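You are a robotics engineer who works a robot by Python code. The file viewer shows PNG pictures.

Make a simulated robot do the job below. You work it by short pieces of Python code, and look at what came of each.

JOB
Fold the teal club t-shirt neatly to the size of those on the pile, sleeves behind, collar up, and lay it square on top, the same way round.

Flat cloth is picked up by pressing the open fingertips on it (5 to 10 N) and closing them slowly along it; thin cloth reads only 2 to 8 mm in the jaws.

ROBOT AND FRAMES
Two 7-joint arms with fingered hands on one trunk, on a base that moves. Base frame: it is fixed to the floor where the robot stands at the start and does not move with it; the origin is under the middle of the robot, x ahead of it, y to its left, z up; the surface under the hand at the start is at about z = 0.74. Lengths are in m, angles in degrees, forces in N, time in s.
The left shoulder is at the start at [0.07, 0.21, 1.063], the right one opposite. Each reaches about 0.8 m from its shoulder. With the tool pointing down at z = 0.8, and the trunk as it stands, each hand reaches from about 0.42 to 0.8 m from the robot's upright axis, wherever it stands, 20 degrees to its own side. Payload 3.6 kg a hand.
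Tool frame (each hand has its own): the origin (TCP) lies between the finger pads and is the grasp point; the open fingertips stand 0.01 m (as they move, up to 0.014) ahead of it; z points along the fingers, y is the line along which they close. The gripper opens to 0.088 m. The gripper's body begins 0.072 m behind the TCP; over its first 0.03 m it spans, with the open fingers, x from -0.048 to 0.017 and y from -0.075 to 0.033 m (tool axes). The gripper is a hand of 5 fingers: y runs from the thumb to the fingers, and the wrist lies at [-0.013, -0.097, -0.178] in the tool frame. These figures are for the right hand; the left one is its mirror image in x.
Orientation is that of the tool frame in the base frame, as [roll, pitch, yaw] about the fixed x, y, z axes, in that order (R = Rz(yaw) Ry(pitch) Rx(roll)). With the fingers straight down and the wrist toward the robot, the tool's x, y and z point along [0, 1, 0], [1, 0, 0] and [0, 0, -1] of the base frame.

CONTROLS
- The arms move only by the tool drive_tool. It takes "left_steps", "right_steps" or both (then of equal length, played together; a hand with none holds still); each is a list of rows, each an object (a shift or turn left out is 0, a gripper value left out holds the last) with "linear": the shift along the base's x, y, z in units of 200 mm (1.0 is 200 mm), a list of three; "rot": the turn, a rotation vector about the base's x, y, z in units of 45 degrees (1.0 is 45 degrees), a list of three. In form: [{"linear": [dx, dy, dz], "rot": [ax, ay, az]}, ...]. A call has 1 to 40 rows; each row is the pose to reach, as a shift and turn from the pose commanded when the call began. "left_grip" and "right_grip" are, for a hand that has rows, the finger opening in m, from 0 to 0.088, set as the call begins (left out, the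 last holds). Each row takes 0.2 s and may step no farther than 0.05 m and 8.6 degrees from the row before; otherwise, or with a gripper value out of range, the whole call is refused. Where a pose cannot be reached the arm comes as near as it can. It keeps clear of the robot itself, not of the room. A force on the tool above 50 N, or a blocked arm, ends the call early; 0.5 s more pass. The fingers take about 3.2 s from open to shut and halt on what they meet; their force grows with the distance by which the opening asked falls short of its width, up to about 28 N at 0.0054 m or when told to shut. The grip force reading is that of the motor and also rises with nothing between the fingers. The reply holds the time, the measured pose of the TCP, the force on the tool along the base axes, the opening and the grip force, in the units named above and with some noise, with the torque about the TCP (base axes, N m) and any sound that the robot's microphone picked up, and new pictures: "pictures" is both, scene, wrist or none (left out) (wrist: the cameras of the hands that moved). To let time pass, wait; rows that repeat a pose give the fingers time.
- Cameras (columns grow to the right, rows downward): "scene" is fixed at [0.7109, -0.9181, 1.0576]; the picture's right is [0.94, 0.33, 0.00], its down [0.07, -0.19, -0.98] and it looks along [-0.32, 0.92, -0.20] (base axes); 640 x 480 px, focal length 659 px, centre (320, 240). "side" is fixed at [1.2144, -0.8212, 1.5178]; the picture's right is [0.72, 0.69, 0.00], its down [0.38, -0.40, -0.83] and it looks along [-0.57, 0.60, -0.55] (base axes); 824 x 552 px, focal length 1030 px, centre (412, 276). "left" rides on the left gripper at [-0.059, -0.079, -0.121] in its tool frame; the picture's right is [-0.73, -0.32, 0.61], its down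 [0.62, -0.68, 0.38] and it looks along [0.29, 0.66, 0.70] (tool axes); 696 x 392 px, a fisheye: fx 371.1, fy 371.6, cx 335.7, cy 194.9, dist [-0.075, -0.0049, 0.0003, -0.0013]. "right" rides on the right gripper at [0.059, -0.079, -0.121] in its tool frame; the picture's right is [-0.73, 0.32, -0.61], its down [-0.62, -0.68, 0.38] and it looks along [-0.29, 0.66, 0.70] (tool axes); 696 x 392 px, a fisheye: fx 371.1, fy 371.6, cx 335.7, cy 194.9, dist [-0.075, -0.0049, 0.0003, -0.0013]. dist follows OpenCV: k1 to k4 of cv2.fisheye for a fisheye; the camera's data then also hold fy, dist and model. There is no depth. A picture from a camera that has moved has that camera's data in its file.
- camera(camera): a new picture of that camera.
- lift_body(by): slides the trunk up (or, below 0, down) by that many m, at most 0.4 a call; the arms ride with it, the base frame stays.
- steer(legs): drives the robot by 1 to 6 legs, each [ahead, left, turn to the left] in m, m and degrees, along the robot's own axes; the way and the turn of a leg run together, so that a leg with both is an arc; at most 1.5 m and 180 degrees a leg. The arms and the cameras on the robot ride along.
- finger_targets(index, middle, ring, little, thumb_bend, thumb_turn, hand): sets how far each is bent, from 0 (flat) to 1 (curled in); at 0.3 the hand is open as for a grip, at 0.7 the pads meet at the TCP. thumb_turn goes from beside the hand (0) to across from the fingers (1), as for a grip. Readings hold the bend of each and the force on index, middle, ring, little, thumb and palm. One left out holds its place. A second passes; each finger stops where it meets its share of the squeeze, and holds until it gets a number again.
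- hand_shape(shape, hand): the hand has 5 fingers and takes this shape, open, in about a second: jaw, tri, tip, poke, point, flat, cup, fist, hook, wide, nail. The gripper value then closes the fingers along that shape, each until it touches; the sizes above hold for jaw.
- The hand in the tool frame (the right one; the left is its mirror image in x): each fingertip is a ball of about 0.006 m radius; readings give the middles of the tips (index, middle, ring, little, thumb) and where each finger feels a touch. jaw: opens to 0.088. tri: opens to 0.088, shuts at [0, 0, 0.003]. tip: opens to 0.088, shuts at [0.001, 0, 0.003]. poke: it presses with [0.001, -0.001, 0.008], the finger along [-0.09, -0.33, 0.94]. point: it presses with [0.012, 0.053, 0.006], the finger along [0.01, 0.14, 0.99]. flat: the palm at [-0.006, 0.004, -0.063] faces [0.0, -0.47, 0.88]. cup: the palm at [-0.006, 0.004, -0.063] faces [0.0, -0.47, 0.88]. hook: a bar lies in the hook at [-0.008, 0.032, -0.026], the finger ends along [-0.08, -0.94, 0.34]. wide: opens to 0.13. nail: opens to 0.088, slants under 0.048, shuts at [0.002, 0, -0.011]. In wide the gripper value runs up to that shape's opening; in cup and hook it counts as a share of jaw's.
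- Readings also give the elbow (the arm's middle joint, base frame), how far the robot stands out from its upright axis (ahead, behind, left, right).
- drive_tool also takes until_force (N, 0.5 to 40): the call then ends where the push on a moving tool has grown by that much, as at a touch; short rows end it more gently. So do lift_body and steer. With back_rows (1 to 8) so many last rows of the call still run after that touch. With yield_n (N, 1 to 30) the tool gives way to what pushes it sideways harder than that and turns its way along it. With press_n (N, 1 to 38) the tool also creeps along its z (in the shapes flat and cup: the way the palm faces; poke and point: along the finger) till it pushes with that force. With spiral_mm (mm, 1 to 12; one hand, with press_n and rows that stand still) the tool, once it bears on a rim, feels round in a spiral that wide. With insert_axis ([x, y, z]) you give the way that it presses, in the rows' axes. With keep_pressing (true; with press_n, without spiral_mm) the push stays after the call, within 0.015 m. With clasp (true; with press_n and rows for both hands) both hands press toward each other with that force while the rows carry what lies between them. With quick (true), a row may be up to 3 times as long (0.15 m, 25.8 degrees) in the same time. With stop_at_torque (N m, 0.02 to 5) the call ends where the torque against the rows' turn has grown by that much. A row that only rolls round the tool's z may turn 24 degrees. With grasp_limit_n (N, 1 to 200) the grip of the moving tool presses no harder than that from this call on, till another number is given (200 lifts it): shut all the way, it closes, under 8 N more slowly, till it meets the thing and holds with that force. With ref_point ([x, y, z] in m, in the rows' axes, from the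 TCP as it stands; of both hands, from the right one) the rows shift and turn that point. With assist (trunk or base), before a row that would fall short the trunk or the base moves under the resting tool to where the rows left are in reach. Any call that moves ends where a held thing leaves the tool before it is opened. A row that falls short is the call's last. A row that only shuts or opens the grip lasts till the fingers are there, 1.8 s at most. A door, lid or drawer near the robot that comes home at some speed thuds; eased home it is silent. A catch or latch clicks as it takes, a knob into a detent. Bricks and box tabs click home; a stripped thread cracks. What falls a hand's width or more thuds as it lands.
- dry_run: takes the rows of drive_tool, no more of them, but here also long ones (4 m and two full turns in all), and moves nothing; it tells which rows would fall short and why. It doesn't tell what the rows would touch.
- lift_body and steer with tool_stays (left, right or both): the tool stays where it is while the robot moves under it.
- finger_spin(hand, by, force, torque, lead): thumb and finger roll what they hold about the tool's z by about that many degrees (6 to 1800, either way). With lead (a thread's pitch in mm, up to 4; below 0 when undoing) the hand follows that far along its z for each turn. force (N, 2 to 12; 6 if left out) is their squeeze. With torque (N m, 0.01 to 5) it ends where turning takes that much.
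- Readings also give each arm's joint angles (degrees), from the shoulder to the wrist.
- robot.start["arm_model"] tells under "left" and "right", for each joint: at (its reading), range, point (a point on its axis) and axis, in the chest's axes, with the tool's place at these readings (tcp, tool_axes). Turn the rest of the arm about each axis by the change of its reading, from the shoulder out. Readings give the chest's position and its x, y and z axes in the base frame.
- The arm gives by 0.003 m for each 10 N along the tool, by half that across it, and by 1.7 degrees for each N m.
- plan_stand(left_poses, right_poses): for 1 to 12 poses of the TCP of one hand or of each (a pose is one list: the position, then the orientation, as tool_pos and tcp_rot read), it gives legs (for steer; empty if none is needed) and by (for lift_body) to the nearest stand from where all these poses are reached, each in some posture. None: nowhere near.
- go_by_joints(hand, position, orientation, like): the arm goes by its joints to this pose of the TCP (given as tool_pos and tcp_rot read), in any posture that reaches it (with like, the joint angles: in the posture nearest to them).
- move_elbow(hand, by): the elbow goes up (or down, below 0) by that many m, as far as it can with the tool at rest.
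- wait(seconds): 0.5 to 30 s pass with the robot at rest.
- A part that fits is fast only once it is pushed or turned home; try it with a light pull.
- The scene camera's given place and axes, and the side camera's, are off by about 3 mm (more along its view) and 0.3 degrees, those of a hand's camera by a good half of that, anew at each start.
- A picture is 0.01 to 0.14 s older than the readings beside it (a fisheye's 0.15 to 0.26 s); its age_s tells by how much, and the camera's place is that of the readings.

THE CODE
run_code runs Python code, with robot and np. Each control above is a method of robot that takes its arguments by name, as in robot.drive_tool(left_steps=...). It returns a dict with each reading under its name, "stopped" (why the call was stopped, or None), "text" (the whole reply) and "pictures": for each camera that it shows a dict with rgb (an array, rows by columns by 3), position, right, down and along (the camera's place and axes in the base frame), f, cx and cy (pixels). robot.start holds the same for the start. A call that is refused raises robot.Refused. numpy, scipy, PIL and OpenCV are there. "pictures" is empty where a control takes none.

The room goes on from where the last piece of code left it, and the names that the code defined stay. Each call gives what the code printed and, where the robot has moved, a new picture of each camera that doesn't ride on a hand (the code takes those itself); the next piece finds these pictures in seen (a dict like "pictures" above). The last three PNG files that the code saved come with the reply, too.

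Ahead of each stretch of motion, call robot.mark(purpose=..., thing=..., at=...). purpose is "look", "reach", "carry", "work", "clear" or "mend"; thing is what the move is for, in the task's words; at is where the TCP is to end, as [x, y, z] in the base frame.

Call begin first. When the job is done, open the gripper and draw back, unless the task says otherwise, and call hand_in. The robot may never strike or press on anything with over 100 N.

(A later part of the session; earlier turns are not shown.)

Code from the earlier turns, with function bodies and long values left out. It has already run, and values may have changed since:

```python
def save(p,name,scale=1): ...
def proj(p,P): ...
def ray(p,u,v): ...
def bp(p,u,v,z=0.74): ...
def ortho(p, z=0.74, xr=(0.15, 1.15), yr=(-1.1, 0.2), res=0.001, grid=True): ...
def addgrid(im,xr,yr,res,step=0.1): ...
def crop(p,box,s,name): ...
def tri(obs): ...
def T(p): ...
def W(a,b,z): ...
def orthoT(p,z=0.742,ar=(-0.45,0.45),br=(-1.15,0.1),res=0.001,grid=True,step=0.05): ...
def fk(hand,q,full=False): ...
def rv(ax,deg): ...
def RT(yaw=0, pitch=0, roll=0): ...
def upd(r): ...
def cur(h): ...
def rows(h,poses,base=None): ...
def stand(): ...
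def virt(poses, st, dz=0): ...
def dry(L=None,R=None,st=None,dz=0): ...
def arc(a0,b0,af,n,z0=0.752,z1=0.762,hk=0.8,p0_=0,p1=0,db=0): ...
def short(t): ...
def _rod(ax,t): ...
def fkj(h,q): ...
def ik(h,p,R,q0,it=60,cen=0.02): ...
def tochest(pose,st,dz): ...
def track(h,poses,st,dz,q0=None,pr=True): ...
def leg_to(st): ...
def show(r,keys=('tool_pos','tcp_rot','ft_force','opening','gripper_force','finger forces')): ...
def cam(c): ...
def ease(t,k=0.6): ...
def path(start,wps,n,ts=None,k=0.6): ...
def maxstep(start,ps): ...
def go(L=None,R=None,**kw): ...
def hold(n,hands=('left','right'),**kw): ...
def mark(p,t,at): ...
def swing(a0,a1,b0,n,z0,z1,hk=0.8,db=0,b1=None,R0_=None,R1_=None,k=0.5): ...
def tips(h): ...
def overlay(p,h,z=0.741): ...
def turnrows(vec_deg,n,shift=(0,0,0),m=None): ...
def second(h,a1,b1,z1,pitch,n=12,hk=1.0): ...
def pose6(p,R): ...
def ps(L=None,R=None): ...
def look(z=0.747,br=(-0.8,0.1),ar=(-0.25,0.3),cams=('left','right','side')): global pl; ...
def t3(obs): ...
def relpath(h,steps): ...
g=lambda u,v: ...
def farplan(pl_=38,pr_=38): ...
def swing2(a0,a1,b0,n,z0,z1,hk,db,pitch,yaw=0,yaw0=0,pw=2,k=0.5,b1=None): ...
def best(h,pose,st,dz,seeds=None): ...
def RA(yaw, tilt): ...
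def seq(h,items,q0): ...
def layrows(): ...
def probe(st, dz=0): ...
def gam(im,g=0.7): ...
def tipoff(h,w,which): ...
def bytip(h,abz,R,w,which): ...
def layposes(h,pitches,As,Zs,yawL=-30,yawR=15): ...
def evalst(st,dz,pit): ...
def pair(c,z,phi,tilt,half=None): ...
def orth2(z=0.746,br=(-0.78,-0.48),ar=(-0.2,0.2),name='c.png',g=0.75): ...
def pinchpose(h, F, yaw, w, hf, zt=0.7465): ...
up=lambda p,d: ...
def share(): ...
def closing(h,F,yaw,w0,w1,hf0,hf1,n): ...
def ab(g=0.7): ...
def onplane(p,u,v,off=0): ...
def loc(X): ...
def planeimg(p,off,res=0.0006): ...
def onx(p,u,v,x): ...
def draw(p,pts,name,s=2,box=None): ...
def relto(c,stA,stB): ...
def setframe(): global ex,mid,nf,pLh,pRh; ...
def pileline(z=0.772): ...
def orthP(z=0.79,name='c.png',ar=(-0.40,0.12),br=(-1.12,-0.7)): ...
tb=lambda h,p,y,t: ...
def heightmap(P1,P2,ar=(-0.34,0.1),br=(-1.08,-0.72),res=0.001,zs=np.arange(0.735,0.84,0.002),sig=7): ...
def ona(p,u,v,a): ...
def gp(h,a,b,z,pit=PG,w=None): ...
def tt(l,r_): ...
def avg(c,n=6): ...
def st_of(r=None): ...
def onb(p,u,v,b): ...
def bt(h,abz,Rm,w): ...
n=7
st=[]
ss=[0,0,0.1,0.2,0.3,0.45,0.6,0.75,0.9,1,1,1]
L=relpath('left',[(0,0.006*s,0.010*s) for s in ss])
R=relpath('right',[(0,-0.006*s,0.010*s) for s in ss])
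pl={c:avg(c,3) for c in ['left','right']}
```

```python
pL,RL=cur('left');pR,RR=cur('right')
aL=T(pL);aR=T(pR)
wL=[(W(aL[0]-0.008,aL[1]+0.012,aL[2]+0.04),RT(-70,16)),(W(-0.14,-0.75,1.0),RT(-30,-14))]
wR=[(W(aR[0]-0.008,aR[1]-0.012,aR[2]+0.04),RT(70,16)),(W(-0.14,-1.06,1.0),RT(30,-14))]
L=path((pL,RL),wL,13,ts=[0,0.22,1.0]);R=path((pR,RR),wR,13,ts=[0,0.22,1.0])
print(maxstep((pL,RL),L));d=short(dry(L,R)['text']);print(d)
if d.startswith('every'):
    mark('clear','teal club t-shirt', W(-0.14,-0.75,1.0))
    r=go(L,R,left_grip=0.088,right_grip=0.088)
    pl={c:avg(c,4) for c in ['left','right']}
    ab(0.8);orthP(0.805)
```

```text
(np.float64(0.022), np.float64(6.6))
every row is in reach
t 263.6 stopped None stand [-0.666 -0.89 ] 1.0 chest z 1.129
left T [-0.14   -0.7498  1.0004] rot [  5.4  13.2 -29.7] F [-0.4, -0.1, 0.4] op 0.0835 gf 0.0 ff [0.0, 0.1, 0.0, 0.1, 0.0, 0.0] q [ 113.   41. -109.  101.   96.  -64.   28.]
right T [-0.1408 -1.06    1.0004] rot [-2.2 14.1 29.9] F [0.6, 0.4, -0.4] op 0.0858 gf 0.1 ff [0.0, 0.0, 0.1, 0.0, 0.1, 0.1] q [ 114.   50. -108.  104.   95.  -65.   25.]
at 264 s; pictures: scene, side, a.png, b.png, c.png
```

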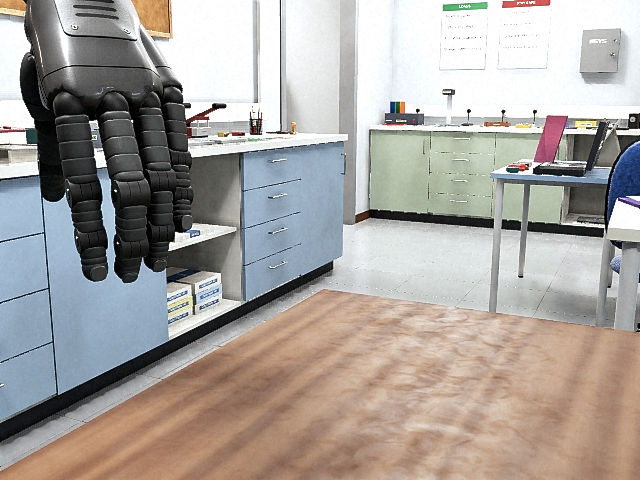

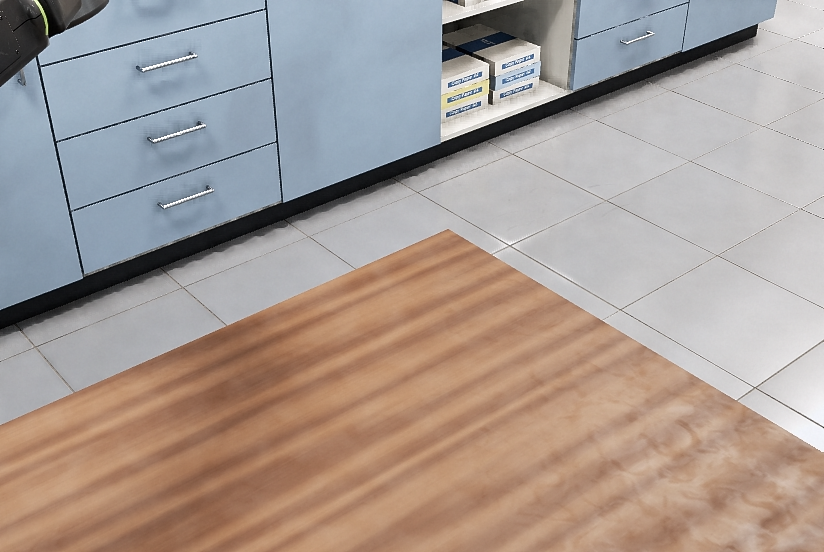

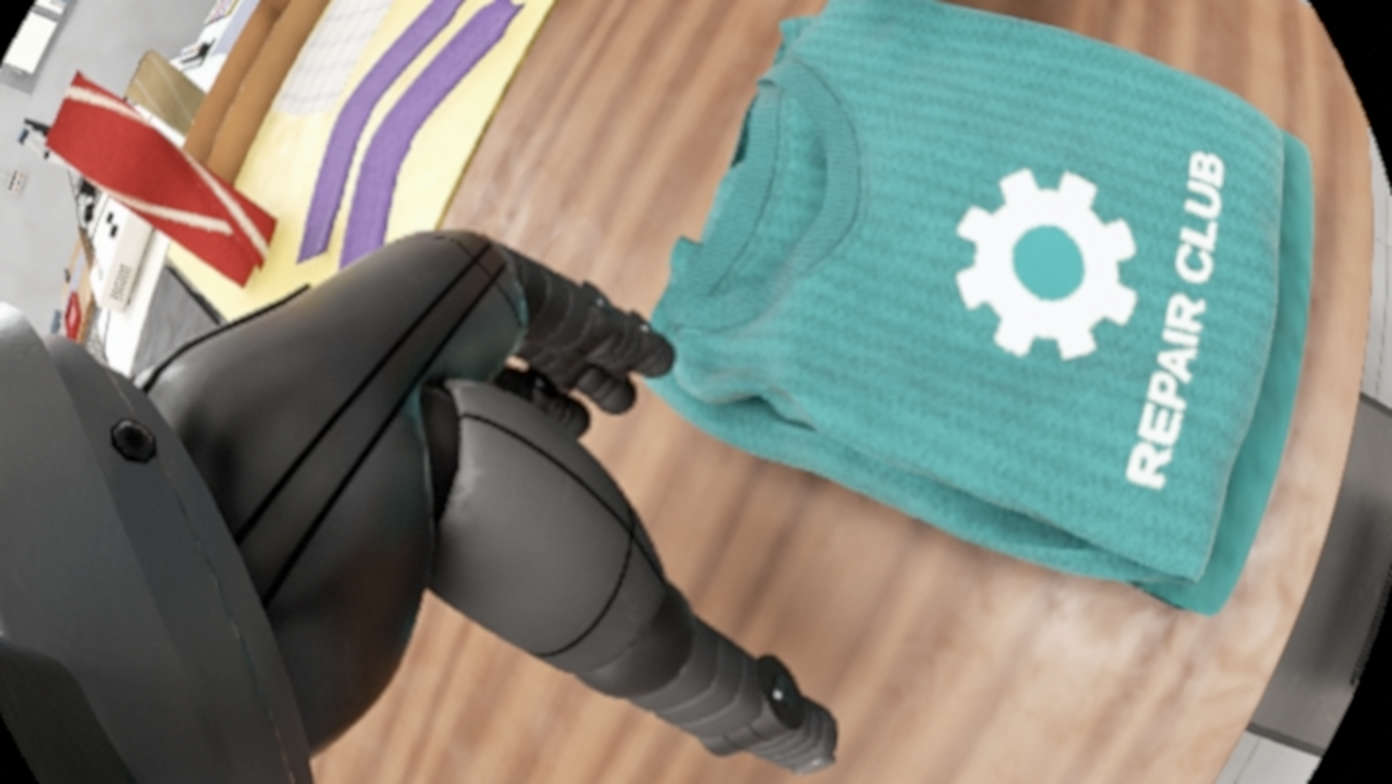

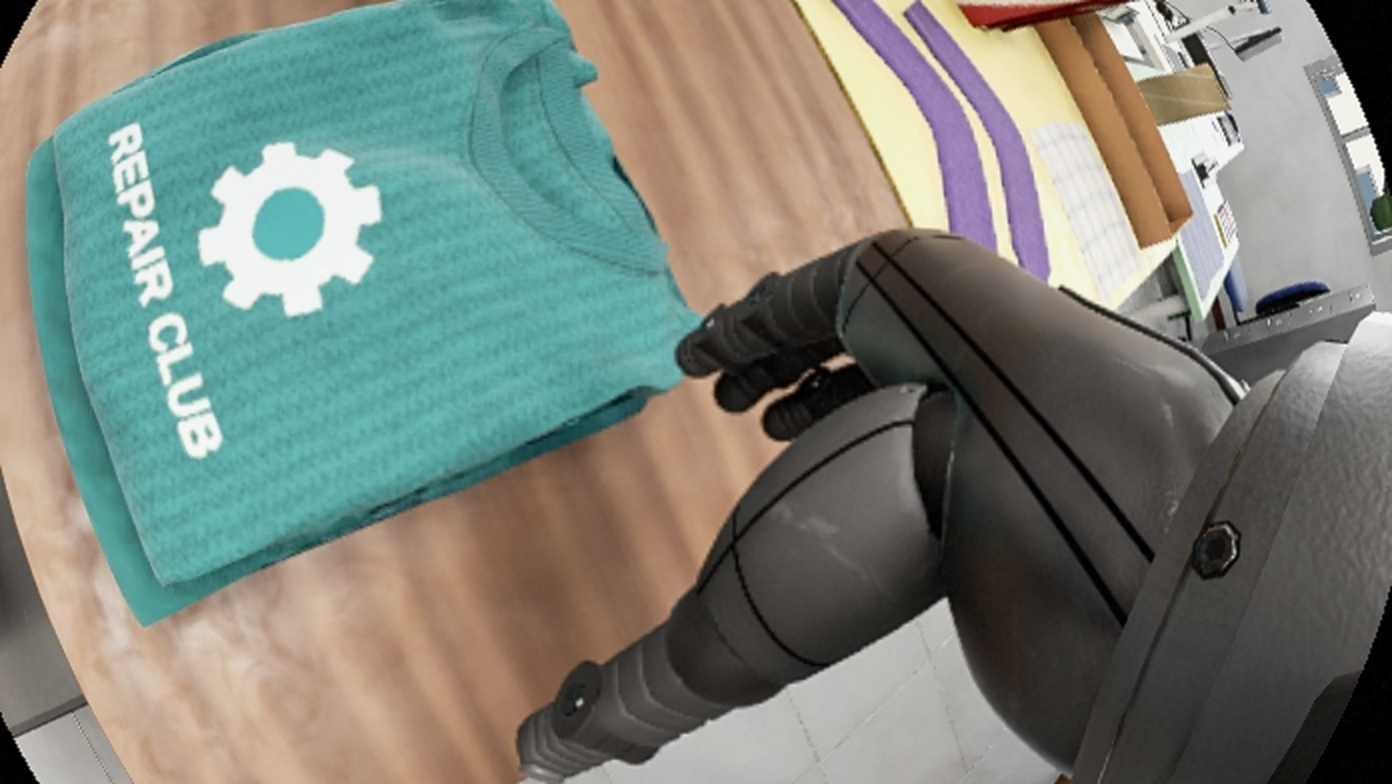

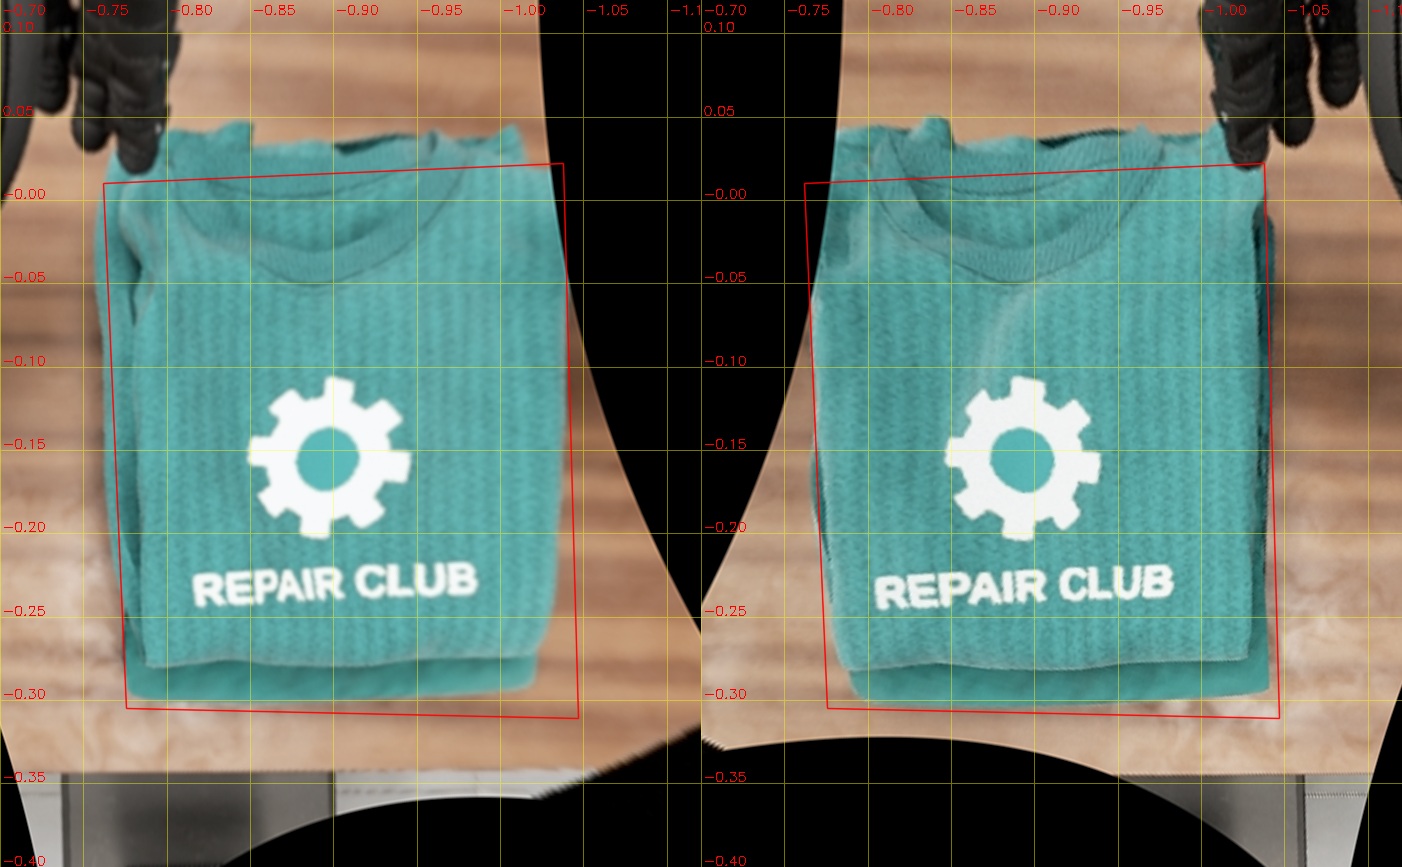

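```python
print('logo',tt((1048,262),(289,224)))
print('fold left',tt((1200,578),(58,130)),'fold right',tt((1280,130),(163,585)))
print('pile near left',tt((1213,612),(36,152)),'pile near right',tt((1306,145),(146,625)))
print('hem tab',tt((682,238),(597,72)),'collar tip',tt((765,80),(660,245)))
print('R of REPAIR',tt((1148,487),(125,125)),'B of CLUB',tt((1208,152),(205,456)))
```

```text
logo (array([-0.1558, -0.8949,  0.8079]), array([0.0002, 0.0002]))
fold left (array([-0.2788, -0.789 ,  0.8074]), array([0.001, 0.001])) fold right (array([-0.2744, -1.0275,  0.7957]), array([0.0008, 0.0008]))
pile near left (array([-0.3002, -0.7782,  0.7816]), array([0.0003, 0.0003])) pile near right (array([-0.2979, -1.0411,  0.7749]), array([0.0003, 0.0003]))
hem tab (array([ 0.0408, -0.8489,  0.8131]), array([0.0025, 0.0025])) collar tip (array([ 0.0391, -0.9622,  0.8036]), array([0.0015, 0.0015]))
R of REPAIR (array([-0.2347, -0.814 ,  0.8202]), array([0.0015, 0.0015])) B of CLUB (array([-0.228 , -0.9842,  0.8084]), array([0.0012, 0.0012]))
at 264 s; pictures: none, as the robot has not moved
```

Request:
hand_in()

```text
Handed in.
```

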